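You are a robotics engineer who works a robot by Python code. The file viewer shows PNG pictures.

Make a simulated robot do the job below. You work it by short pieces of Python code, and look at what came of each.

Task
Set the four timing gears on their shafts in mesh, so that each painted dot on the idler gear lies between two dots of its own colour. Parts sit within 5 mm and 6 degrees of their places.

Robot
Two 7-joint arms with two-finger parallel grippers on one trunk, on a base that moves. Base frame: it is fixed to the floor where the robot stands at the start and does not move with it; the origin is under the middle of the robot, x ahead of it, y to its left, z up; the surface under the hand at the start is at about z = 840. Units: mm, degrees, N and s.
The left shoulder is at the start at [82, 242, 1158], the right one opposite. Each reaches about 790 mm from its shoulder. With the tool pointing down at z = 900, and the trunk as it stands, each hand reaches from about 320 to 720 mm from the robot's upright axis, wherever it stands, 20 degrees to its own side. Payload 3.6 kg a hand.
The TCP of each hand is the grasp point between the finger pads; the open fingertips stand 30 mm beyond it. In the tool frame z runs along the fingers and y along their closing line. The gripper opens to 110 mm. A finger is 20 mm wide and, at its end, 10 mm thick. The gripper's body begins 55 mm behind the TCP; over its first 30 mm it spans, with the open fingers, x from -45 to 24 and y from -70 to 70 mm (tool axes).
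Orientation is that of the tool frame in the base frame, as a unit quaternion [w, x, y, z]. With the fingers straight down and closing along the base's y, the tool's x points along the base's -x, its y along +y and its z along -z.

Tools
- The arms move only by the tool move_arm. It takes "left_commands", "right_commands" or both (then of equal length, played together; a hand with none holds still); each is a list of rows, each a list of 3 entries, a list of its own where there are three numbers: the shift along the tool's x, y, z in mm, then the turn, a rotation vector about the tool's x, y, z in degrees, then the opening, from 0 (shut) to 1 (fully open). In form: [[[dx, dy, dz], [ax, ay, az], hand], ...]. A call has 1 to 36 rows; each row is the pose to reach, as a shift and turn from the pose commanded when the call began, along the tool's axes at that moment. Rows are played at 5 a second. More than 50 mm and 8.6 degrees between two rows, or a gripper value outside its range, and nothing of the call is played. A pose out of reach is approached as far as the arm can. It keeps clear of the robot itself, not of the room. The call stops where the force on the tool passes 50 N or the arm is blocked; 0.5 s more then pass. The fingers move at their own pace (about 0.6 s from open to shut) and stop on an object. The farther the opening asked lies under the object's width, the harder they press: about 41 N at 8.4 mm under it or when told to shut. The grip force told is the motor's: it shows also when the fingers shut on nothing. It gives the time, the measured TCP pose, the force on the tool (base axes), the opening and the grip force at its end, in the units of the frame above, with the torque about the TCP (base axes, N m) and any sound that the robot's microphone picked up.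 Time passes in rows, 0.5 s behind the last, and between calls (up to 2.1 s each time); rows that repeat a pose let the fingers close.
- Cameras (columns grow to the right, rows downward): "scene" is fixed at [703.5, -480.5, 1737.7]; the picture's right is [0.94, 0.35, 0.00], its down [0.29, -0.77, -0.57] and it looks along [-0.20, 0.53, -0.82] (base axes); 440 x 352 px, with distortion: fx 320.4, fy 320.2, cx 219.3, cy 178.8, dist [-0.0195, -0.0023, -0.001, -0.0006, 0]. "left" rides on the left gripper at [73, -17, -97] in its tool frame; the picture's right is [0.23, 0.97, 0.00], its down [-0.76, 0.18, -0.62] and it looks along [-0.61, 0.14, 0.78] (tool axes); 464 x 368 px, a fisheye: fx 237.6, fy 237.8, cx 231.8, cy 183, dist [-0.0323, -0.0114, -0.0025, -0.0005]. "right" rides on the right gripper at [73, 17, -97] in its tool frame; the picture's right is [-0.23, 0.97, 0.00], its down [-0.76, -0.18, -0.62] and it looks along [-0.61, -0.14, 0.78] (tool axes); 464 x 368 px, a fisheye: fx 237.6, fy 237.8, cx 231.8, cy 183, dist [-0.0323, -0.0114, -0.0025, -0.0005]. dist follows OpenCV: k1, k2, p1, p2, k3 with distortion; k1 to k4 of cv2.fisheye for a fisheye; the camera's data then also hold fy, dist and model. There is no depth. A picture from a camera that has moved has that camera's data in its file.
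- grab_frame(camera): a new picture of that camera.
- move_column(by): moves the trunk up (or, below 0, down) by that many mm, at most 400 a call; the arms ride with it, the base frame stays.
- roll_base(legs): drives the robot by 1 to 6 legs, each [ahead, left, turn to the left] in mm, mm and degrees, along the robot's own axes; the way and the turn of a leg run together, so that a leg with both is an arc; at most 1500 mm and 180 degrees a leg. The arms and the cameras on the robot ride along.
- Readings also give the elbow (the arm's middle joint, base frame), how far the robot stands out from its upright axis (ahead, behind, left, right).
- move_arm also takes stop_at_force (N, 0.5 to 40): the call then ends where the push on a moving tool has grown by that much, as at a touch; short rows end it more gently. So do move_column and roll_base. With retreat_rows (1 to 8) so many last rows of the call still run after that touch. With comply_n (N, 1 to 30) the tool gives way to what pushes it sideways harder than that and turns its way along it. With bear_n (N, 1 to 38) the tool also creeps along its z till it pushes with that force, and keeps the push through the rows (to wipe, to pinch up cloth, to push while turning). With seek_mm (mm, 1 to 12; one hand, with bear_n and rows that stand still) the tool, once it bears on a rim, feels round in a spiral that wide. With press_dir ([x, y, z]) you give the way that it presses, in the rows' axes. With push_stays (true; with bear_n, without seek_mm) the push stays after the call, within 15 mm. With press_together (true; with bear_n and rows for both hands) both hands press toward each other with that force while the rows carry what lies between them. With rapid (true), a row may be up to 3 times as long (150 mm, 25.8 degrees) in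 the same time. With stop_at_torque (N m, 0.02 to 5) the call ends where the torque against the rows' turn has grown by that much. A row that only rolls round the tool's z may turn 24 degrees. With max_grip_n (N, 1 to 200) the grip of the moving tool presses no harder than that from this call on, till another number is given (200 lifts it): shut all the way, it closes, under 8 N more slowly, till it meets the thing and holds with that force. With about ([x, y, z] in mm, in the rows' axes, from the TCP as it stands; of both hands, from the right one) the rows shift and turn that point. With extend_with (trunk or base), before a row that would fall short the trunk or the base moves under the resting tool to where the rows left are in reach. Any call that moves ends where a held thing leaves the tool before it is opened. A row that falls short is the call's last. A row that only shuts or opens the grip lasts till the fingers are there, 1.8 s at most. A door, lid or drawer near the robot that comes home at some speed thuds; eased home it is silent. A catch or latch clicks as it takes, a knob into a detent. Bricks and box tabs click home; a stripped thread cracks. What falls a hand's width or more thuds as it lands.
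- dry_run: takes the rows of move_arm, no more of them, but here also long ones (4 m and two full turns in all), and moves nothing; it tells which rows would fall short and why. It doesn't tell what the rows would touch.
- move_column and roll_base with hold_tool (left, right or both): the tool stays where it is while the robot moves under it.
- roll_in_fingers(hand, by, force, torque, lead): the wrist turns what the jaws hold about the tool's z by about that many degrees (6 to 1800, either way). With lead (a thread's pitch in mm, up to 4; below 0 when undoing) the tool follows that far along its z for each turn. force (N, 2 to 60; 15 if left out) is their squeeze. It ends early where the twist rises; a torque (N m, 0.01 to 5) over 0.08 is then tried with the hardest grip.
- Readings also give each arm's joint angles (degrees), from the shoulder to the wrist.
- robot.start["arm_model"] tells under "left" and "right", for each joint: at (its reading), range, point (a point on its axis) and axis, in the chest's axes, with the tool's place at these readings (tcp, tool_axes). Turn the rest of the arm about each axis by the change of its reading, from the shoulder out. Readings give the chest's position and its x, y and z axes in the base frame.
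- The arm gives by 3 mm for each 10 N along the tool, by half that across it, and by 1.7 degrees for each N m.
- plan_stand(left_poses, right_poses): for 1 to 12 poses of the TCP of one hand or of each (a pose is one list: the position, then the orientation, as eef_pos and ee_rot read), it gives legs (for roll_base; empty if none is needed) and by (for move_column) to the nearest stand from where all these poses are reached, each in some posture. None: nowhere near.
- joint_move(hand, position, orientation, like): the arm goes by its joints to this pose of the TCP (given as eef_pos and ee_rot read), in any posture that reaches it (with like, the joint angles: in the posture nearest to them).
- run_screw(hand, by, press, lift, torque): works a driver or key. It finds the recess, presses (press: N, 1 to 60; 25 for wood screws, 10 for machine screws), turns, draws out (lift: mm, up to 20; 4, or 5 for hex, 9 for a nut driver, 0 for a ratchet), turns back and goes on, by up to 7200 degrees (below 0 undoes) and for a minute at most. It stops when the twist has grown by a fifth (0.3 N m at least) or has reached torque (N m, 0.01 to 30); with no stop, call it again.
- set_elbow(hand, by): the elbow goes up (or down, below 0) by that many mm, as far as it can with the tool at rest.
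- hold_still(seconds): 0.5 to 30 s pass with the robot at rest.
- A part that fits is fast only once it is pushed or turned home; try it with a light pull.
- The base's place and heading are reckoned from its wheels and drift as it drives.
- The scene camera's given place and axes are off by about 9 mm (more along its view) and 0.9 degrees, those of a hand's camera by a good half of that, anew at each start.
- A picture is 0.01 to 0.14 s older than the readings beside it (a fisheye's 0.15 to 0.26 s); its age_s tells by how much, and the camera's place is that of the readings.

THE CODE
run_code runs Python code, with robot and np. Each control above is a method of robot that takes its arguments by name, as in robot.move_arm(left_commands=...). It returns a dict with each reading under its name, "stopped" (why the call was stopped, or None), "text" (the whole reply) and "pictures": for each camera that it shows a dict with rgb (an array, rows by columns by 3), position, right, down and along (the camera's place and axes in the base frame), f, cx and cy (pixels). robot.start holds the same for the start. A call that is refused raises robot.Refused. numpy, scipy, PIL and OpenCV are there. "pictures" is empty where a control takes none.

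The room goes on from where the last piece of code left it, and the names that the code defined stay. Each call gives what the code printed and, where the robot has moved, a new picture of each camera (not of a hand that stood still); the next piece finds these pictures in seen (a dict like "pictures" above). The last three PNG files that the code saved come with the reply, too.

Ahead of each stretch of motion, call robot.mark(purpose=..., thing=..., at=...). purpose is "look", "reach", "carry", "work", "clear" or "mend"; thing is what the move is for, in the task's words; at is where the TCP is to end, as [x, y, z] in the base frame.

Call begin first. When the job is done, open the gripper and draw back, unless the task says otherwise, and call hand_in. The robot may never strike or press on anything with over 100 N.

Request:
begin()

```text
The code runs in /workdir/runs/start0.
t: 0.0
left_eef_pos: [406.9, 242.0, 1164.8]
left_ee_rot: [0.0, -0.001, 1.0, 0.0]
left_wrist_force: [0.4, 0.3, -0.8]
left_torque: [-0.02, 0.0, -0.01]
left_finger_gap: 110.1
left_grasp_force: 0.0
left_joint angles: [141.0, 52.7, -102.2, 113.0, 163.9, -123.8, 103.5]
left_elbow: [244.2, 471.0, 1289.6]
right_eef_pos: [401.9, -81.9, 1121.8]
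right_ee_rot: [0.001, -0.001, 1.0, -0.001]
right_wrist_force: [0.1, 0.4, -0.2]
right_torque: [-0.01, -0.01, 0.01]
right_finger_gap: 110.1
right_grasp_force: 0.1
right_joint angles: [130.0, 28.1, -95.1, 110.5, -97.0, 109.0, -134.0]
right_elbow: [332.3, -361.5, 1300.4]
trunk travel left (down, up): [-274.0, 489.0]
robot x, y, heading: [-0.1, -0.7, -0.1]
stands out: [462.0, 272.0, 542.0, 423.0]
chest position: [62.5, -0.2, 1161.8]
chest axes: [[0.9851, 0.0, -0.1721], [0.0, 1.0, 0.0], [0.1721, 0.0, 0.9851]]
at 0 s; pictures: scene, right, left
```

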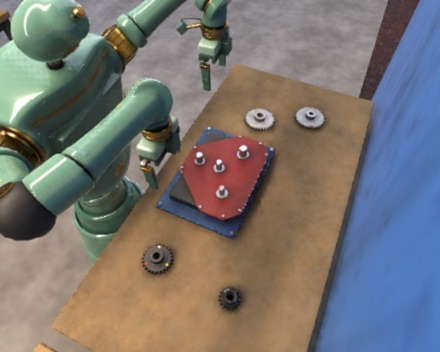

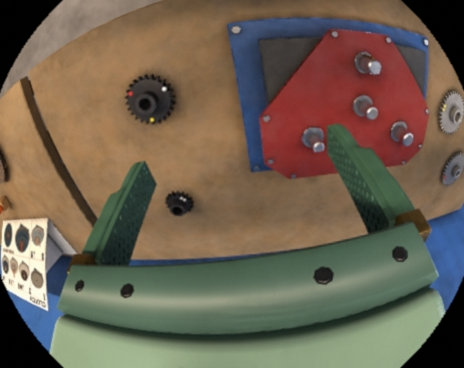

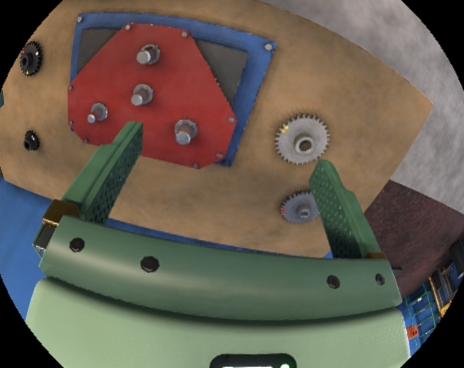

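```python
import numpy as np, cv2
from PIL import Image
print(robot.start.keys())
for k,v in robot.start['pictures'].items():
    print(k,{a:(b if a!='rgb' else b.shape) for a,b in v.items()})
def up(img,name,box=None,s=3):
    im=Image.fromarray(img)
    if box: im=im.crop(box)
    im=im.resize((im.width*s,im.height*s),Image.BICUBIC); im.save(name)
P=robot.start['pictures']
up(P['scene']['rgb'],'s.png',(110,80,350,330),5)
up(P['right']['rgb'],'r.png',None,3)
up(P['left']['rgb'],'l.png',None,3)
print(robot.start['arm_model'])
```

```text
dict_keys(['stopped', 'text', 't', 'left_eef_pos', 'left_ee_rot', 'left_wrist_force', 'left_torque', 'left_finger_gap', 'left_grasp_force', 'left_joint angles', 'left_elbow', 'right_eef_pos', 'right_ee_rot', 'right_wrist_force', 'right_torque', 'right_finger_gap', 'right_grasp_force', 'right_joint angles', 'right_elbow', 'trunk travel left (down, up)', 'robot x, y, heading', 'stands out', 'chest position', 'chest axes', 'pictures', 'arm_model'])
scene {'position': array([ 703.5, -480.5, 1737.7]), 'right': array([0.936 , 0.3519, 0.    ]), 'down': array([ 0.2895, -0.77  , -0.5686]), 'along': array([-0.2001,  0.5323, -0.8226]), 'f': 320.4, 'cx': 219.3, 'cy': 178.8, 'fy': 320.2, 'dist': array([-0.0195, -0.0023, -0.001 , -0.0006,  0.    ]), 'model': 'radial', 'age_s': 0.105, 'rgb': (352, 440, 3)}
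right {'position': array([ 330.5,  -64.8, 1216.9]), 'right': array([0.2269, 0.9739, 0.0012]), 'down': array([ 0.7619, -0.1782,  0.6227]), 'along': array([ 0.6068, -0.1404, -0.7824]), 'f': 237.6, 'cx': 231.8, 'cy': 183.0, 'fy': 237.8, 'dist': array([-0.0323, -0.0114, -0.0025, -0.0005]), 'model': 'fisheye', 'age_s': 0.239, 'rgb': (368, 464, 3)}
left {'position': array([ 333.8,  224.7, 1261.5]), 'right': array([-2.280e-01,  9.737e-01, -9.000e-04]), 'down': array([0.7608, 0.1787, 0.6238]), 'along': array([ 0.6076,  0.1416, -0.7815]), 'f': 237.6, 'cx': 231.8, 'cy': 183.0, 'fy': 237.8, 'dist': array([-0.0323, -0.0114, -0.0025, -0.0005]), 'model': 'fisheye', 'age_s': 0.218, 'rgb': (368, 464, 3)}
{'left': {'at': [141.01, 52.72, -102.23, 113.02, 163.86, -123.82, 103.46], 'range': [[-66.0, 170.0], [-23.0, 147.0], [-147.0, 147.0], [2.0, 144.0], [-164.0, 164.0], [-164.0, 164.0], [-172.0, 172.0]], 'point': [[19.7, 173.6, 0.1], [19.7, 241.7, 0.1], [55.3, 316.1, 44.2], [157.6, 472.6, 160.8], [217.0, 408.3, 201.8], [305.7, 240.7, 250.7], [315.2, 240.7, 196.5]], 'axis': [[0.0, -1.0, 0.0], [-0.7774, 0.0, 0.629], [-0.381, -0.7956, -0.471], [0.6538, 0.1283, -0.7457], [-0.4527, 0.856, -0.2495], [-0.9162, 0.2009, 0.3468], [-0.173, 0.0004, 0.9849]], 'slides': [False, False, False, False, False, False, False], 'tcp': [338.5, 240.6, 63.5], 'tool_axes': [[-0.9849, -0.001, -0.173], [-0.0009, 1.0, -0.0006], [0.173, -0.0004, -0.9849]]}, 'right': {'at': [129.96, 28.15, -95.05, 110.52, -97.03, 109.03, -133.97], 'range': [[-66.0, 170.0], [-23.0, 147.0], [-147.0, 147.0], [2.0, 144.0], [-164.0, 164.0], [-164.0, 164.0], [-172.0, 172.0]], 'point': [[19.7, -173.7, 0.1], [19.7, -241.8, 0.1], [82.9, -285.9, 53.1], [242.6, -363.3, 183.6], [279.5, -276.2, 203.4], [309.5, -82.7, 207.6], [319.0, -82.7, 153.4]], 'axis':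 [[0.0, -1.0, 0.0], [0.6424, 0.0, -0.7663], [0.6757, -0.4718, 0.5664], [-0.6081, 0.0776, 0.7901], [0.1533, 0.988, 0.021], [-0.5282, 0.601, -0.5998], [0.1717, 0.0, -0.9851]], 'slides': [False, False, False, False, False, False, False], 'tcp': [342.1, -82.7, 20.4], 'tool_axes': [[-0.9851, -0.0004, -0.1718], [-0.0004, 1.0, -0.0001], [0.1717, 0.0, -0.9851]]}}
at 0 s; pictures: s.png, r.png, l.png
```

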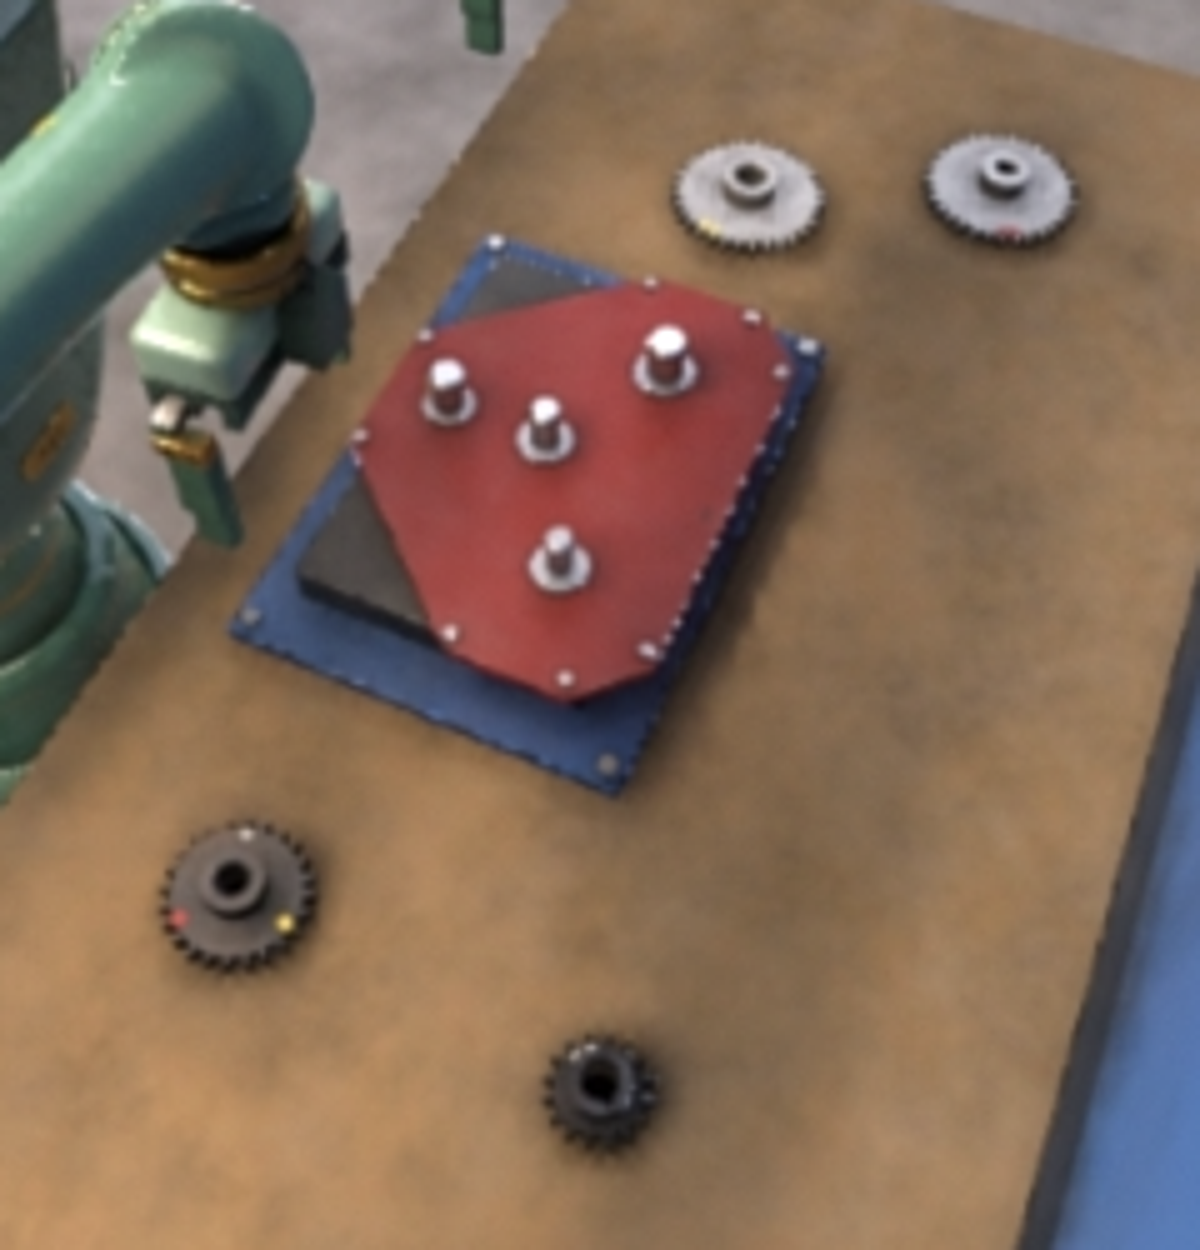

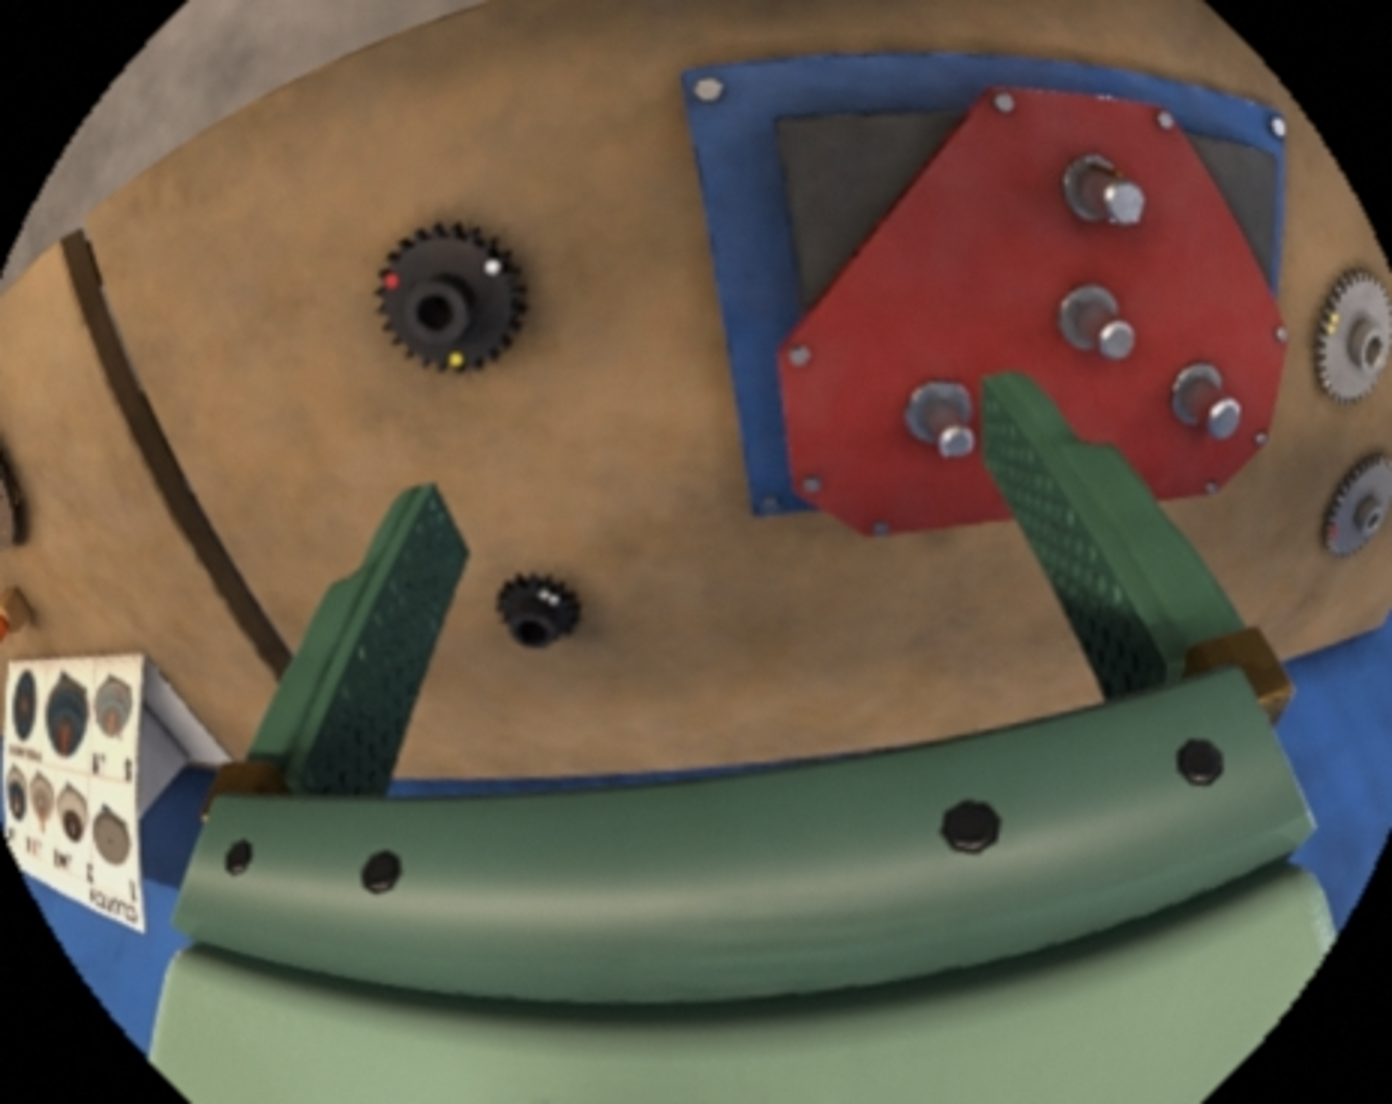

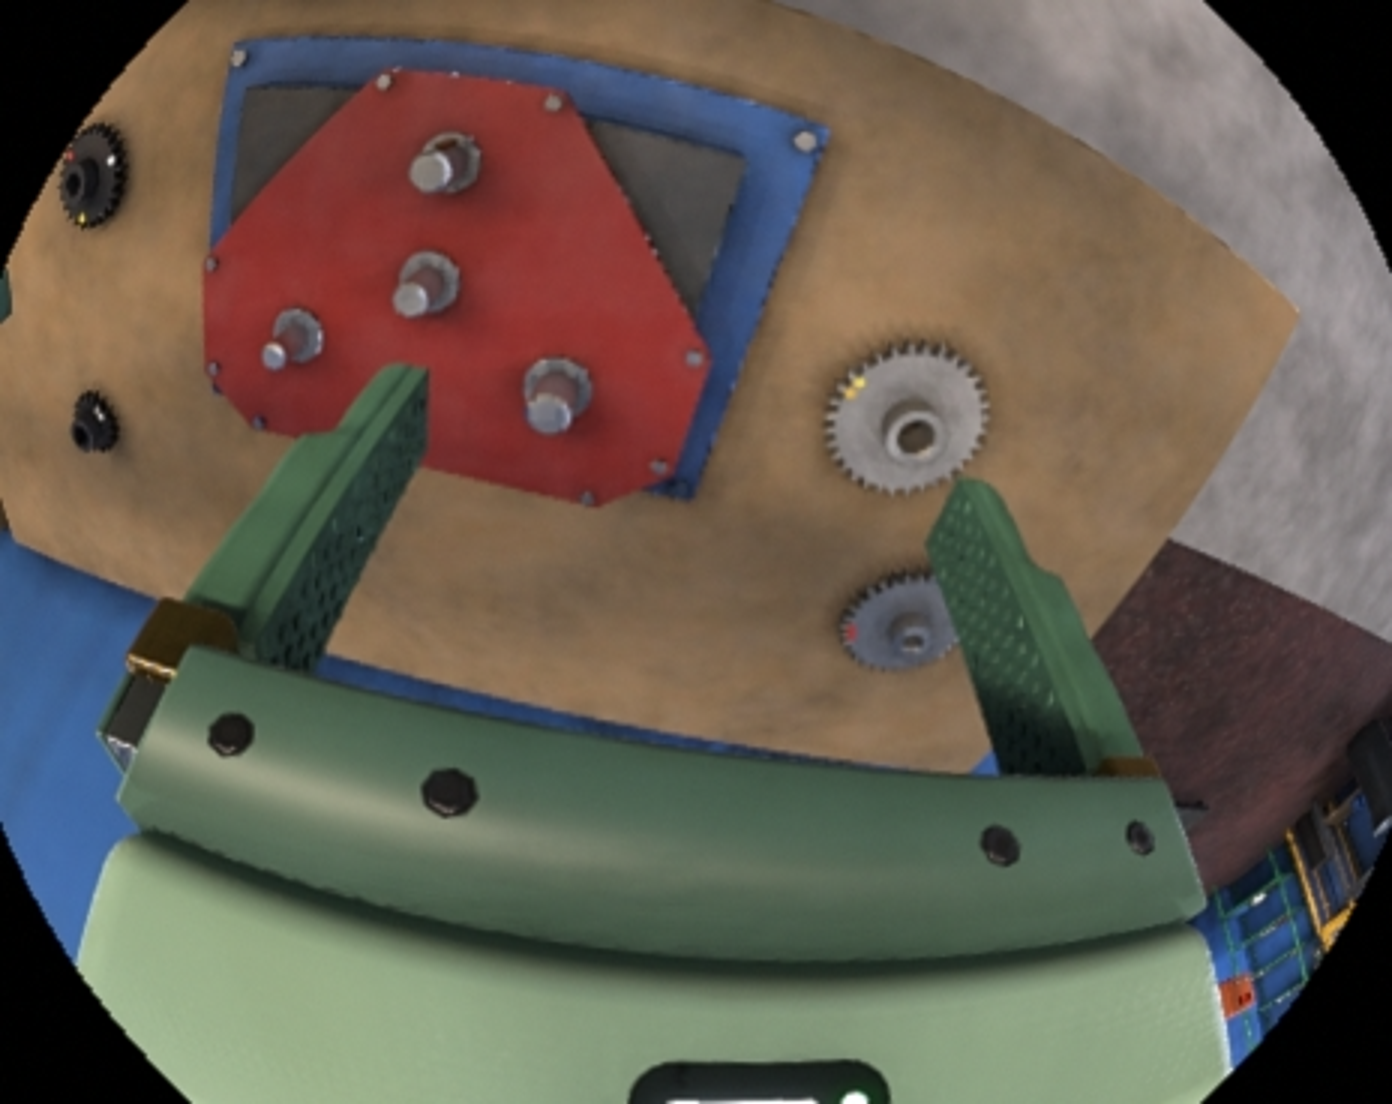

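```python
from scipy.spatial.transform import Rotation as Rot
from scipy.optimize import least_squares
def Rm(c): return np.array([c['right'],c['down'],c['along']],float)
def proj(c,X):
    X=np.asarray(X,float); sh=X.shape[:-1]
    p=(X.reshape(-1,3)-c['position'])@Rm(c).T
    d=c['dist']
    if c['model']=='fisheye':
        r=np.hypot(p[:,0],p[:,1])+1e-12; th=np.arctan2(r,p[:,2])
        td=th*(1+d[0]*th**2+d[1]*th**4+d[2]*th**6+d[3]*th**8)
        x=p[:,0]/r*td;y=p[:,1]/r*td
    else:
        a=p[:,0]/p[:,2];b=p[:,1]/p[:,2];r2=a*a+b*b
        k=1+d[0]*r2+d[1]*r2**2+d[4]*r2**3
        x=a*k+2*d[2]*a*b+d[3]*(r2+2*a*a); y=b*k+d[2]*(r2+2*b*b)+2*d[3]*a*b
    return np.stack([c['f']*x+c['cx'],c['fy']*y+c['cy']],-1).reshape(*sh,2)
def ray(c,uv):
    uv=np.asarray(uv,float).reshape(-1,1,2)
    K=np.array([[c['f'],0,c['cx']],[0,c['fy'],c['cy']],[0,0,1]])
    if c['model']=='fisheye':
        x=(uv[:,0,0]-c['cx'])/c['f'];y=(uv[:,0,1]-c['cy'])/c['fy'];td=np.hypot(x,y)+1e-12;th=td.copy();d=c['dist']
        for i in range(30): th=td/(1+d[0]*th**2+d[1]*th**4+d[2]*th**6+d[3]*th**8)
        v=np.stack([np.sin(th)*x/td,np.sin(th)*y/td,np.cos(th)],-1)
    else:
        n=cv2.undistortPoints(uv,K,np.array(c['dist']))[:,0]; v=np.c_[n,np.ones(len(n))]
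    v=v@Rm(c); v/=np.linalg.norm(v,axis=1)[:,None]
    return v[0] if len(v)==1 else v
def onz(c,uv,z):
    v=ray(c,uv); 
    t=(z-c['position'][2])/v[...,2]
    return c['position']+v*np.asarray(t)[...,None]
def tri(obs):
    A=np.zeros((3,3));b=np.zeros(3)
    for c,uv in obs:
        v=ray(c,uv);M=np.eye(3)-np.outer(v,v);A+=M;b+=M@c['position']
    X=np.linalg.solve(A,b)
    return X,[np.round(proj(c,X)-uv,1) for c,uv in obs]
def top(c,ctr,z,half,s):
    # top view: up=+x, left=+y ; s px per mm
    n=int(2*half*s); g=(np.arange(n)+.5)/s-half
    X=np.zeros((n,n,3));X[...,0]=ctr[0]-g[:,None];X[...,1]=ctr[1]-g[None,:];X[...,2]=z
    uv=proj(c,X).astype(np.float32)
    return cv2.remap(c['rgb'],uv[...,0],uv[...,1],cv2.INTER_CUBIC)
S,Rr,L=P['scene'],P['right'],P['left']
def fs(x,y): return np.array([110+(x+.5)/5-.5,80+(y+.5)/5-.5])
def f3(x,y): return np.array([(x+.5)/3-.5,(y+.5)/3-.5])
pts={'crank top':[(449,373),(1124,203),(430,173)],'idler top':[(545,410),(1116,340),(411,298)],'big top':[(667,340),(1223,419),(549,413)],'small top':[(560,539),(957,441),(276,354)],
'bolt near R':[(250,616),(708,89),(238,58)],'bolt near L':[(496,243),(1279,126),(805,141)],
'rb1':[(360,436),(1004,102),(384,82)],'rb2':[(426,335),(1165,120),(553,103)],'rb3':[(651,284),(1282,333),(694,358)],'rb4':[(752,317),(1261,438),(659,467)],'rb5':[(782,371),(1212,488),(588,498)],
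'rb6':[(649,651),(880,529),(259,423)],'rb7':[(565,679),(812,485),(213,369)],'rb8':[(450,633),(799,355),(211,264)],
'idler hub':[(232,879),(434,313),(74,183)],'crank hub':[(600,1083),(531,631),(84,435)],'yel hub':[(748,178),(1373,349),(914,436)],'red hub':[(1004,168),(1376,521),(913,641)],
'idl red':[(178,918),(391,281),(69,157)],'idl white':[(247,834),(493,267),(111,160)],'idl yel':[(286,923),(456,360),(82,218)]}
for k,(a,b,c) in pts.items():
    X,e=tri([(S,fs(*a)),(Rr,f3(*b)),(L,f3(*c))]);X2,e2=tri([(Rr,f3(*b)),(L,f3(*c))])
    print(k,X.round(1),e,X2.round(1))
```

```text
crank top [404.5 113.  927.2] [array([-1.9, -0.8]), array([-2.3,  0.4]), array([1.9, 3.7])] [399.6 111.8 935.5]
idler top [474.  108.3 924.9] [array([-1.7, -0.8]), array([-2.8, -0.6]), array([1.8, 4.1])] [467.3 107.3 934.3]
big top [529.3 190.9 925. ] [array([-1.6, -0.6]), array([-2.7, -1. ]), array([1.7, 4.4])] [520.5 187.6 935.4]
small top [518.2  20.  922.8] [array([-1.4, -0.6]), array([-2.5, -1. ]), array([1.5, 3.4])] [510.9  21.2 931.8]
bolt near R [338.1 -63.2 856.7] [array([-1.6, -0.9]), array([-1.8,  1. ]), array([1.4, 1.8])] [335.4 -60.3 866.8]
bolt near L [361.8 294.6 858.4] [array([-2. , -1.5]), array([-2.9, -0.1]), array([1.4, 4.3])] [356.7 287.6 874.7]
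rb1 [359.2  67.8 896.2] [array([-1.6, -1.2]), array([-2.9,  0.8]), array([1.7, 2.7])] [355.7  68.2 906.1]
rb2 [365.5 161.8 897.6] [array([-1.8, -1.2]), array([-2.7,  0.3]), array([1.6, 3.7])] [361.3 160.  908. ]
rb3 [494.3 264.  893.4] [array([-1.8, -1.1]), array([-3.3, -0.4]), array([2. , 4.3])] [484.2 257.3 909.1]
rb4 [571.  259.7 892.6] [array([-1.5, -0.9]), array([-3.1, -1. ]), array([1.8, 4.2])] [558.2 253.1 907.9]
rb5 [604.4 219.8 892.6] [array([-1.5, -0.7]), array([-2.9, -1.3]), array([1.7, 4.2])] [591.3 214.9 906.5]
rb6 [589.6 -18.4 891. ] [array([-1.5, -0.3]), array([-1.9, -0.9]), array([1.4, 3.1])] [580.  -16.5 901. ]
rb7 [549.8 -54.  892.7] [array([-1.2, -0.5]), array([-2. , -0.7]), array([1.3, 2.6])] [542.  -51.  902.3]
rb8 [473.2 -49.1 893.1] [array([-1.3, -0.6]), array([-2.1, -0.1]), array([1.4, 2.3])] [467.4 -46.5 902.5]
idler hub [ 412.1 -228.7  866.2] [array([-1.5, -0.3]), array([-0.4,  0.1]), array([0.7, 1.5])] [ 408.7 -224.3  873.4]
crank hub [ 647.6 -260.5  861.7] [array([-0.9,  0. ]), array([-0.3, -1.2]), array([0.2, 1.8])] [ 642.1 -256.6  866.9]
yel hub [523.  419.1 867.4] [array([-1.5, -1.4]), array([-3.2, -1. ]), array([1.4, 4.1])] [509.  402.2 890. ]
red hub [706.3 501.6 866.8] [array([-1.3, -1.6]), array([-3.2, -1.8]), array([1.1, 4. ])] [678.  475.7 893.8]
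idl red [ 389.4 -255.2  850.7] [array([-1.1, -0.5]), array([-1. ,  0.7]), array([0.9, 0.8])] [ 386.4 -247.5  861.2]
idl white [ 401.6 -195.2  849.4] [array([-1.5, -0.5]), array([-1.1,  0.5]), array([1. , 1.5])] [ 397.6 -189.2  860.1]
idl yel [ 447.4 -236.   848.5] [array([-1.3, -0.3]), array([-0.9, -0. ]), array([0.8, 1.5])] [ 442.8 -229.3  858.4]
at 0 s; pictures: none, as the robot has not moved
```

```python
def q2R(q): return Rot.from_quat([q[1],q[2],q[3],q[0]]).as_matrix()
def R2q(R):
    q=Rot.from_matrix(R).as_quat(); return [q[3],q[0],q[1],q[2]]
def corr(c,p):
    # p: shift (cam axes) mm, rot (cam axes) deg
    d=dict(c);R=Rm(c); U,_,Vt=np.linalg.svd(R);R=U@Vt
    d['position']=c['position']+np.asarray(p[:3])@R
    R2=(R.T@Rot.from_rotvec(np.radians(p[3:6])).as_matrix()).T
    d['right'],d['down'],d['along']=R2
    return d
names=list(pts)
X0=np.array([tri([(S,fs(*a)),(Rr,f3(*b)),(L,f3(*c))])[0] for a,b,c in pts.values()])
O=[np.array([fs(*v[0]) for v in pts.values()]),np.array([f3(*v[1]) for v in pts.values()]),np.array([f3(*v[2]) for v in pts.values()])]
def res(p):
    X=p[18:].reshape(-1,3);r=[]
    for i,c in enumerate((S,Rr,L)):
        r.append(((proj(corr(c,p[6*i:6*i+6]),X)-O[i])/0.4).ravel())
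        s=1 if i==0 else .55
        r.append(p[6*i:6*i+6]/(np.array([5,5,8,.55,.55,.55])*s))
    z=X[6:14,2]; r.append((z-z.mean())/.3); r.append([(X[4,2]-X[5,2])/.3])
    return np.concatenate(r)
sol=least_squares(res,np.r_[np.zeros(18),X0.ravel()])
print(sol.cost,sol.x[:18].reshape(3,6).round(2))
XB=dict(zip(names,sol.x[18:].reshape(-1,3)))
for k,v in XB.items(): print(k,v.round(1))
cS,cR,cL=[sol.x[6*i:6*i+6] for i in range(3)]
Sc,Rc,Lc=corr(S,cS),corr(Rr,cR),corr(L,cL)
Image.fromarray(top(Sc,(520,80),840,600,1)).save('t.png')
ims=[]
for c,k in ((Rc,'idler hub'),(Rc,'crank hub'),(Lc,'yel hub'),(Lc,'red hub')):
    ims.append(np.vstack([top(c,XB[k],850,70,2.5),top(Sc,XB[k],850,70,2.5)]))
Image.fromarray(np.hstack(ims)).save('g.png')
Image.fromarray(np.hstack([top(c,XB['crank top'],905,50,6) for c in (Rc,Lc)])).save('k.png')
```

```text
18.283156203019082 [[-2.71  3.37  5.86  0.48 -0.34 -0.37]
 [-0.71 -0.4   2.11 -0.02 -0.31 -0.42]
 [ 1.27  1.98 -2.67 -0.63 -0.17  0.05]]
crank top [402.2 110.2 930.2]
idler top [471.  105.7 929.5]
big top [525.5 187.8 929.8]
small top [514.7  18.4 928.8]
bolt near R [337.3 -64.4 861.6]
bolt near L [359.4 291.8 861.6]
rb1 [357.7  65.7 899.6]
rb2 [363.5 159.6 899.6]
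rb3 [490.2 260.  899.5]
rb4 [565.7 255.4 899.5]
rb5 [598.7 216.  899.5]
rb6 [584.3 -19.4 899.4]
rb7 [546.  -54.5 899.5]
rb8 [470.5 -50.  899.5]
idler hub [ 411.  -228.   872.7]
crank hub [ 642.8 -258.   870.8]
yel hub [518.1 412.6 874.9]
red hub [696.9 492.  876.4]
idl red [ 388.7 -254.   857. ]
idl white [ 400.5 -194.6  855.8]
idl yel [ 446.  -234.6  855.6]
at 0 s; pictures: t.png, g.png, k.png
```

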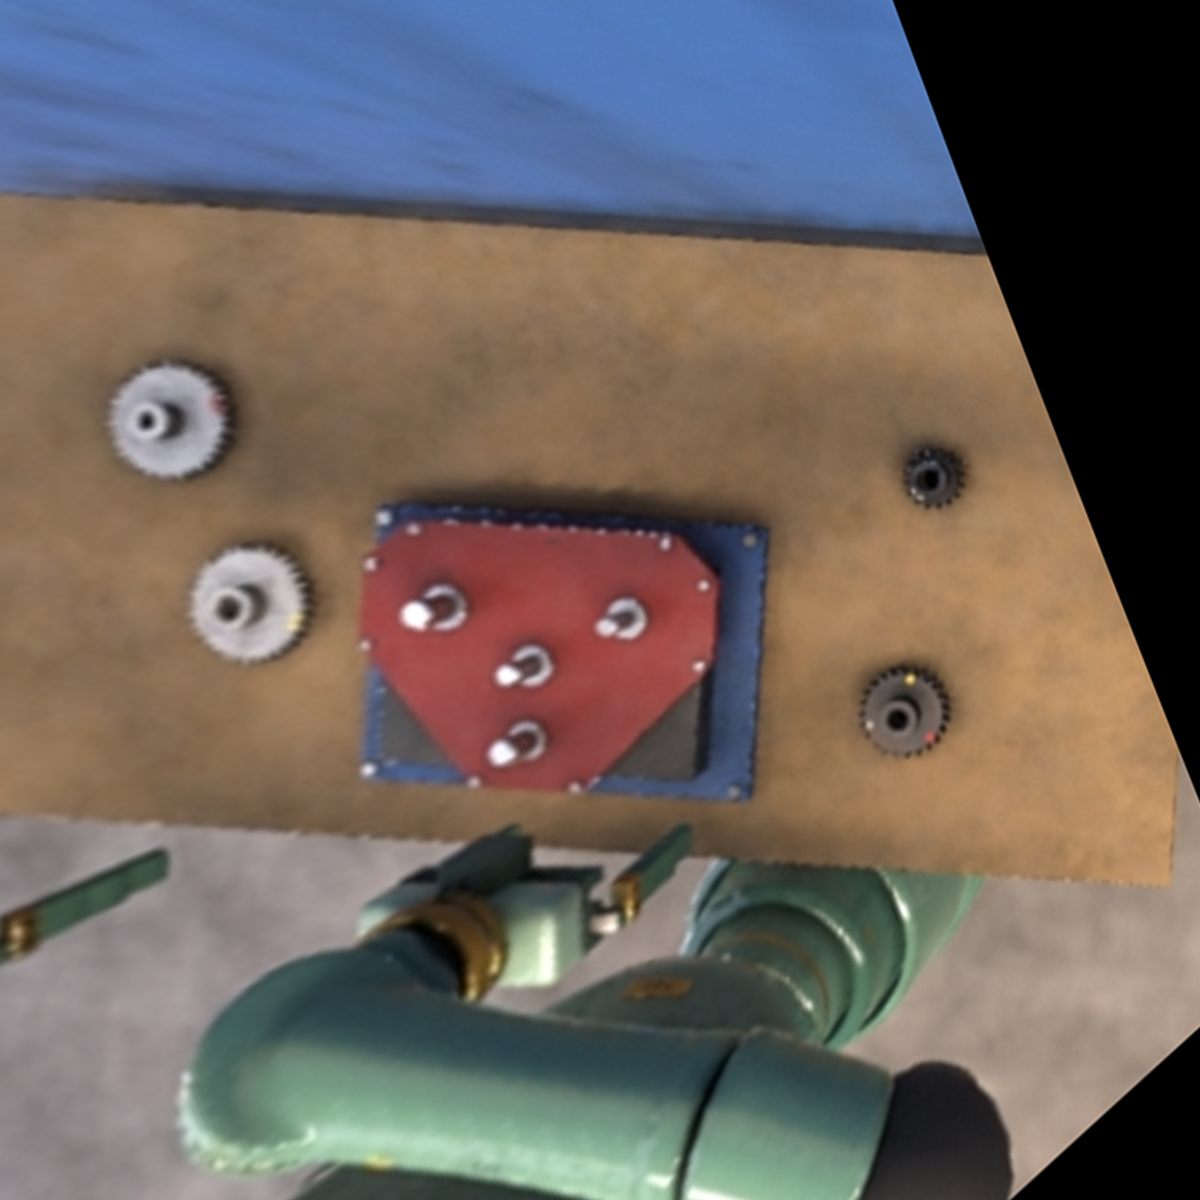

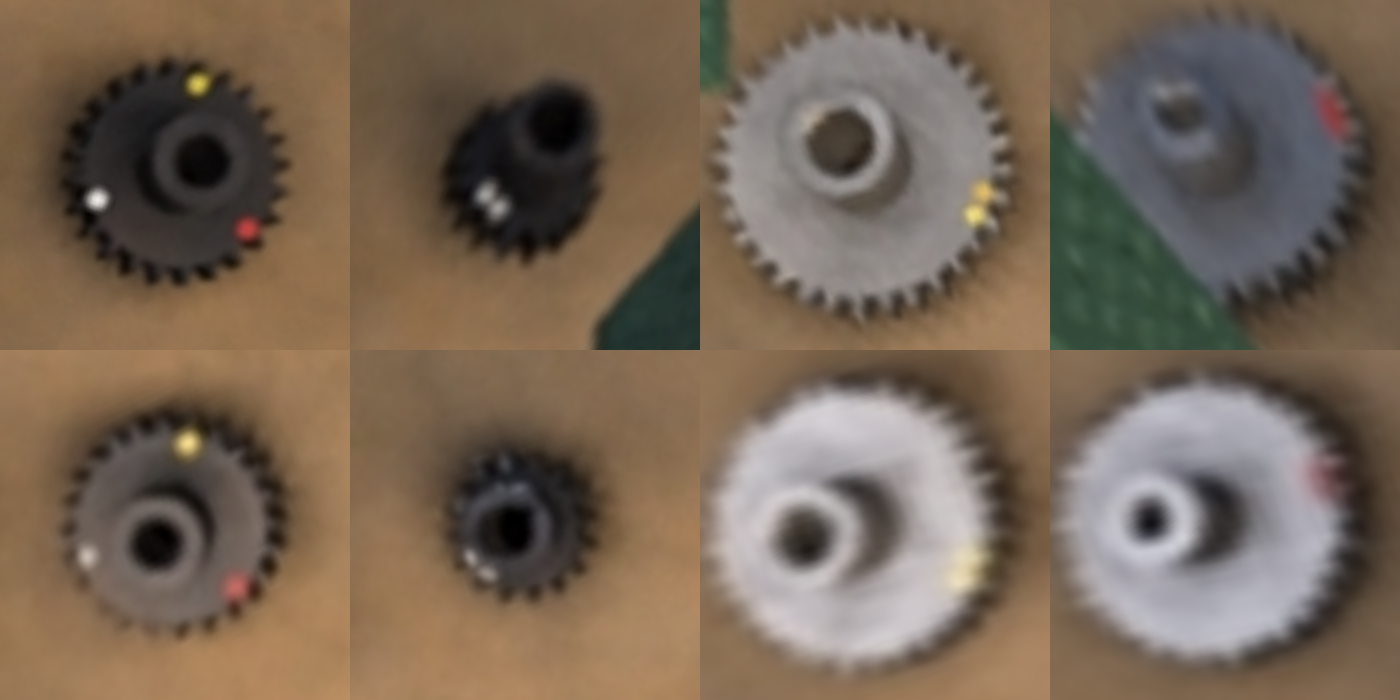

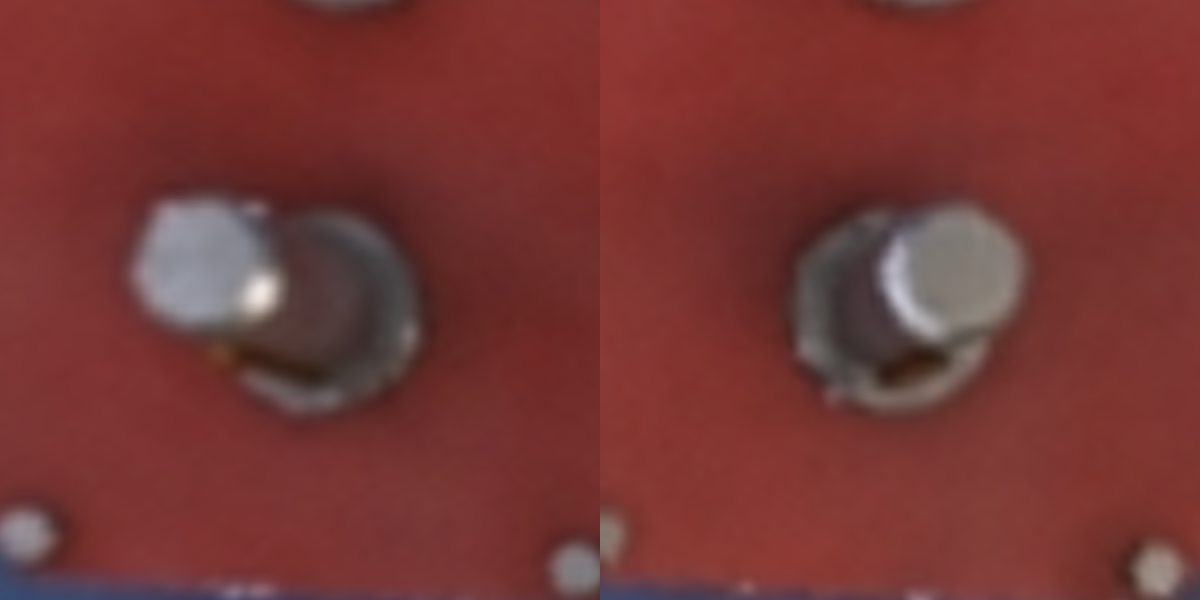

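```python
R0=np.diag([-1.,1,-1])
def RY(yaw): return Rot.from_euler('z',yaw,degrees=True).as_matrix()@R0
def pose(p,yaw): return [float(a) for a in p]+[float(a) for a in R2q(RY(yaw))]
rp=[pose((643,-258,885),10),pose((402,110,935),-120),pose((411,-228,885),-40),pose((471,106,935),29)]
lp=[pose((518,412,885),10),pose((525,188,935),-5),pose((697,492,885),60),pose((515,18,935),-115)]
for a in (dict(right_poses=rp),dict(left_poses=lp),dict(left_poses=lp[:2]),dict(left_poses=lp[2:]),dict(left_poses=lp,right_poses=rp)):
    try: print(robot.plan_stand(**a)['text'])
    except Exception as e: print(e)
def rowto(p0,R_0,p,R,g):
    return [[float(a) for a in R_0.T@(np.asarray(p,float)-p0)],[float(a) for a in Rot.from_matrix(R_0.T@R).as_rotvec(degrees=True)],float(g)]
st=robot.start
pR,RR=np.array(st['right_eef_pos']),q2R(st['right_ee_rot'])
pL,RL=np.array(st['left_eef_pos']),q2R(st['left_ee_rot'])
print(robot.dry_run(right_commands=[rowto(pR,RR,p,RY(y),.6) for p,y in (((600,-230,980),10),((643,-258,885),10),((643,-258,980),10),((402,110,1000),-120),((402,110,935),-120))])['text'])
print(robot.dry_run(left_commands=[rowto(pL,RL,p,RY(y),.6) for p,y in (((518,412,980),10),((518,412,885),10),((697,492,980),60),((697,492,885),60))])['text'])
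```

```text
legs: [[75.0, 0.0, 0.0]]
by: 0.0
legs: [[150.0, 75.0, 0.0], [0.0, 0.0, -15.0]]
by: 0.0
legs: []
by: 0.0
legs: [[150.0, 75.0, 0.0], [0.0, 0.0, -15.0]]
by: 0.0
legs: [[150.0, 75.0, 0.0]]
by: 100.0
right hand would fall short: row 1, 2, 3, 4 (row 1: joint 7 at its end (1 is at the shoulder); short by 37.0 mm and 1.0 degrees; another posture of the arm reaches the last pose; with extend_with the robot looks for a place from which the rows are in reach)
left hand would fall short: row 3, 4 (row 3: the arm is stretched; short by 68.0 mm and 15.0 degrees; the last pose is in reach with the trunk moved by -200.0 mm; with extend_with the robot looks for a place from which the rows are in reach)
at 0 s; pictures: scene
```

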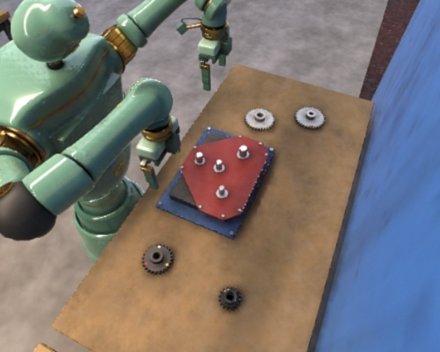

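```python
def dr(hand,p0,R_0,seq):
    t=robot.dry_run(**{hand+'_commands':[rowto(p0,R_0,p,RY(y),.6) for p,y in seq]})['text']
    print(hand,[y for p,y in seq],t.split('\nat ')[0])
for y in (-10,-20,-30,-45,-60):
    dr('right',pR,RR,(((600,-230,980),y),((643,-258,885),y),((643,-258,980),y),((402,110,1000),y-131),((402,110,935),y-131)))
AM=robot.start['arm_model']
def fk(hand,q,cp,ca):
    m=AM[hand];T=np.eye(4);pts_=[]
    for i in range(7):
        a=np.array(m['axis'][i]);a=a/np.linalg.norm(a);p=np.array(m['point'][i])
        pts_.append(T[:3,:3]@p+T[:3,3])
        R=Rot.from_rotvec(a*np.radians(q[i]-m['at'][i])).as_matrix()
        M=np.eye(4);M[:3,:3]=R;M[:3,3]=p-R@p;T=T@M
    C=np.array(ca).T
    return cp+C@(T[:3,:3]@m['tcp']+T[:3,3]),C@T[:3,:3]@np.array(m['tool_axes']).T,[cp+C@x for x in pts_]
cp,ca=np.array(st['chest position']),st['chest axes']
print(fk('right',st['right_joint angles'],cp,ca)[:2],fk('left',st['left_joint angles'],cp,ca)[:2])
```

```text
right [-10, -10, -10, -141, -141] right hand would fall short: row 3 (row 3: joint 7 at its end (1 is at the shoulder); short by 31.0 mm and 0.0 degrees; another posture of the arm reaches the last pose; with extend_with the robot looks for a place from which the rows are in reach)
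right [-20, -20, -20, -151, -151] every row is in reach
right [-30, -30, -30, -161, -161] every row is in reach
right [-45, -45, -45, -176, -176] every row is in reach
right [-60, -60, -60, -191, -191] right hand would fall short: row 4, 5 (row 4: joint 7 at its end (1 is at the shoulder); short by 288.0 mm and 150.0 degrees; another posture of the arm reaches the last pose; with extend_with the robot looks for a place from which the rows are in reach)
(array([ 403.01775738,  -82.73600912, 1122.98434445]), array([[-9.99988124e-01, -1.25469500e-03, -2.82718733e-04],
       [-1.24330623e-03,  9.99999139e-01, -5.34321455e-04],
       [ 1.84871019e-04, -5.63835156e-04, -9.99971475e-01]])) (array([ 406.82973176,  240.15087167, 1166.22569526]), array([[-9.99997821e-01, -1.56935303e-03,  5.39789102e-04],
       [-1.57975728e-03,  9.99998558e-01, -1.22507161e-03],
       [-5.38253679e-04, -1.26121056e-03, -9.99997898e-01]]))
at 0 s; pictures: scene
```

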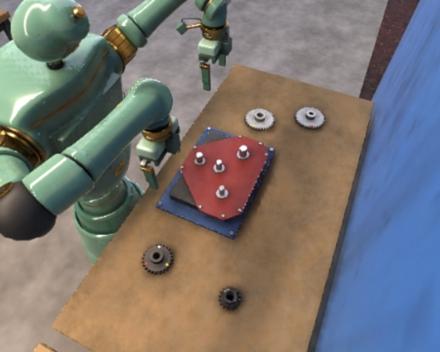

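```python
from scipy.interpolate import CubicSpline, PchipInterpolator
ST={'r':robot.start}
LOG=[]   # (hand, picture, tcp pos, tcp R, gap, tag)
def cur(h):
    r=ST['r']; return np.array(r[h+'_eef_pos'],float),q2R(r[h+'_ee_rot'])
def yawof(R):
    M=R@R0.T; return np.degrees(np.arctan2(M[1,0],M[0,0]))
GR={'left':1.,'right':1.}
def path(h,wps,n=None,step=42,astep=7.8,start=None):
    # wps: list of (pos,yaw,grip); yaw unwrapped near the present one
    p0,R_0=cur(h) if start is None else start
    y0=yawof(R_0); 
    y0=YAW[h]+((y0-YAW[h]+180)%360-180)
    W=np.array([list(p0)+[y0,GR[h]]]+[list(p)+[y,g] for p,y,g in wps],float)
    d=np.maximum(np.linalg.norm(np.diff(W[:,:3],axis=0),axis=1)/step,np.abs(np.diff(W[:,3]))/astep)+1e-3
    s=np.r_[0,np.cumsum(d)]; f=PchipInterpolator(s,W) if len(W)>2 else (lambda u: W[0]+np.outer(u/s[-1],W[1]-W[0]))
    def mk(n):
        t=np.arange(n+1)/n; a=min(.5,2.0/n)
        v=np.minimum(1,np.minimum((t[:-1]+.5/n)/a,(1-t[:-1]-.5/n)/a)); u=np.r_[0,np.cumsum(v)];u=u/u[-1]*s[-1]
        return f(u)
    k=n or 2
    while True:
        Q=mk(k)
        if np.linalg.norm(np.diff(Q[:,:3],axis=0),axis=1).max()<=step*1.12 and np.abs(np.diff(Q[:,3])).max()<=8.3: break
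        k+=1
    return [rowto(p0,R_0,q[:3],RY(q[3]),min(1,max(0,q[4]))) for q in Q[1:]]
YAW={'left':0.,'right':0.}
def keep(r,tag,hands=('left','right')):
    ST['r']={**ST['r'],**r}
    for h in hands:
        if h in r.get('pictures',{}):
            LOG.append(dict(h=h,c=r['pictures'][h],p=cur(h)[0],R=cur(h)[1],gap=r[h+'_finger_gap'],tag=tag))
def go(tag,left=None,right=None,n=None,step=42,dry=False,**kw):
    W={h:w for h,w in (('left',left),('right',right)) if w}
    N=max(len(path(h,w,n,step)) for h,w in W.items())
    cm={h+'_commands':path(h,w,N,step) for h,w in W.items()}
    if dry:
        print(N,robot.dry_run(**cm)['text'].split('\nat ')[0]);return
    r=robot.move_arm(**cm,**kw)
    for h,w in W.items(): YAW[h]=w[-1][1];GR[h]=w[-1][2]
    keep(r,tag,tuple(W));show(r,W);return r
def show(r,hs):
    print('stopped:',r['stopped'],'t',r['t'])
    for h in hs:
        p,R=cur(h);print(h,p,'yaw %.2f'%yawof(R),'z axis',R[:,2].round(4),'F',r[h+'_wrist_force'],'T',r[h+'_torque'],'gap',r[h+'_finger_gap'],'grip',r[h+'_grasp_force'],'q',r[h+'_joint angles'])
    for l in r['text'].split('\n'):
        if not l.startswith(('left_','right_','t:','chest','stands','trunk','robot x')): print('  ',l)
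wr=[((640,-257,965),-25,.55)]; wl=[((515,408,1010),35,.6)]
go('x',left=wl,right=wr,dry=True)
robot.mark(purpose='reach',thing='small timing gear with white dots (left hand goes over the yellow-dot gear)',at=[643,-258,887])
r=go('over crank',left=wl,right=wr)
up(r['pictures']['right']['rgb'],'r.png');up(r['pictures']['left']['rgb'],'l.png')
```

```text
10 every row is in reach
stopped: None t 3.0
left [ 516.6  409.  1009.8] yaw 35.17 z axis [ 0.0025 -0.0013 -1.    ] F [0.0, 0.1, -0.4] T [0.01, -0.02, -0.01] gap 66.2 grip 0.2 q [117.4, 63.1, -106.5, 90.1, 132.3, -108.1, 95.5]
right [ 639.9 -258.4  964.4] yaw -25.07 z axis [ 0.0017  0.0078 -1.    ] F [-0.5, 0.0, -0.8] T [0.0, 0.01, -0.04] gap 60.8 grip 0.0 q [108.4, 26.8, -110.0, 55.1, -103.7, 97.3, -159.0]
   left joints allow a turn about the tool's z of: [300.0, -80.0]
   right joints allow a turn about the tool's z of: [340.0, -10.0]
Traceback (most recent call last):
  File "code6", line 53, in <module>
    up(r['pictures']['right']['rgb'],'r.png');up(r['pictures']['left']['rgb'],'l.png')
       ~~~~~~~~~~~~~^^^^^^^^^
KeyError: 'right'
at 3 s; pictures: scene, right, left
```

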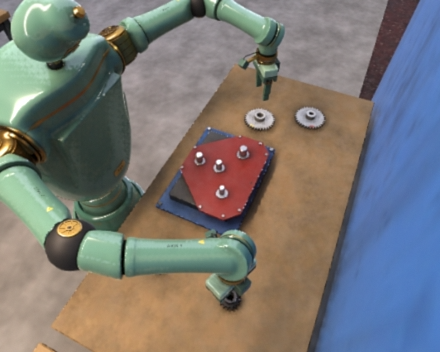

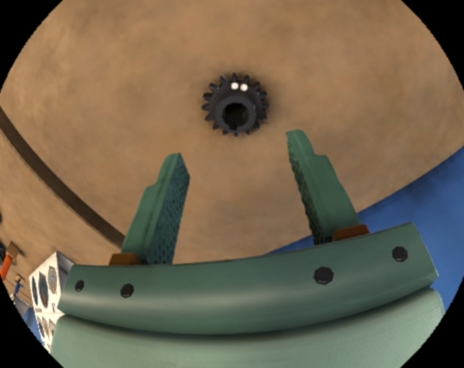

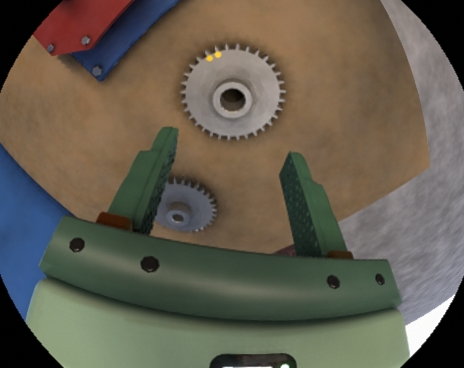

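```python
print(r['pictures'].keys())
g=robot.grab_frame(camera='right');print(g.keys(),g['text'][:900])
def snap(h,tag,n=6):
    fr=[robot.grab_frame(camera=h) for i in range(n)]
    cs=[f['pictures'][h] for f in fr]
    c=dict(cs[-1]);c['rgb']=np.clip(np.mean([x['rgb'].astype(float) for x in cs],0)+.5,0,255).astype(np.uint8)
    f=fr[-1]
    if 'right_eef_pos' in f: ST['r']={**ST['r'],**f}
    if h!='scene':
        LOG.append(dict(h=h,c=c,p=cur(h)[0],R=cur(h)[1],gap=ST['r'][h+'_finger_gap'],tag=tag))
    return c
def gam(img,g=.6): return (255*(img/255.)**g).astype(np.uint8)
A1=snap('right','over crank');B1=snap('left','over yel');S1=snap('scene','')
print(cur('right'),A1['position'],cur('left'),B1['position'])
print(np.abs(A1['rgb'].astype(int)-g['pictures']['right']['rgb']).mean())
up(gam(A1['rgb']),'r.png',(186,55,286,155),10)
up(B1['rgb'],'l.png',(140,30,300,240),6)
Image.fromarray(np.hstack([gam(top(corr(A1,cR),XB['crank hub'],z,45,7)) for z in (855,872)])).save('t.png')
```

```text
dict_keys([])
dict_keys(['stopped', 'text', 'taken', 'pictures']) taken
(array([ 639.9, -258.4,  964.4]), array([[-0.90579195,  0.42371917,  0.00173655],
       [ 0.42371917,  0.90575994,  0.00781049],
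       [ 0.00173655,  0.00781049, -0.99996799]])) [ 581.9 -212.2 1061.1] (array([ 516.6,  409. , 1009.8]), array([[-0.81748323, -0.57594693,  0.00251147],
       [-0.57595093,  0.81748323, -0.00130276],
       [-0.00130276, -0.00251147, -0.999996  ]])) [ 464.8  352.3 1106.7]
6.369778001624188
at 3 s; pictures: r.png, l.png, t.png
```

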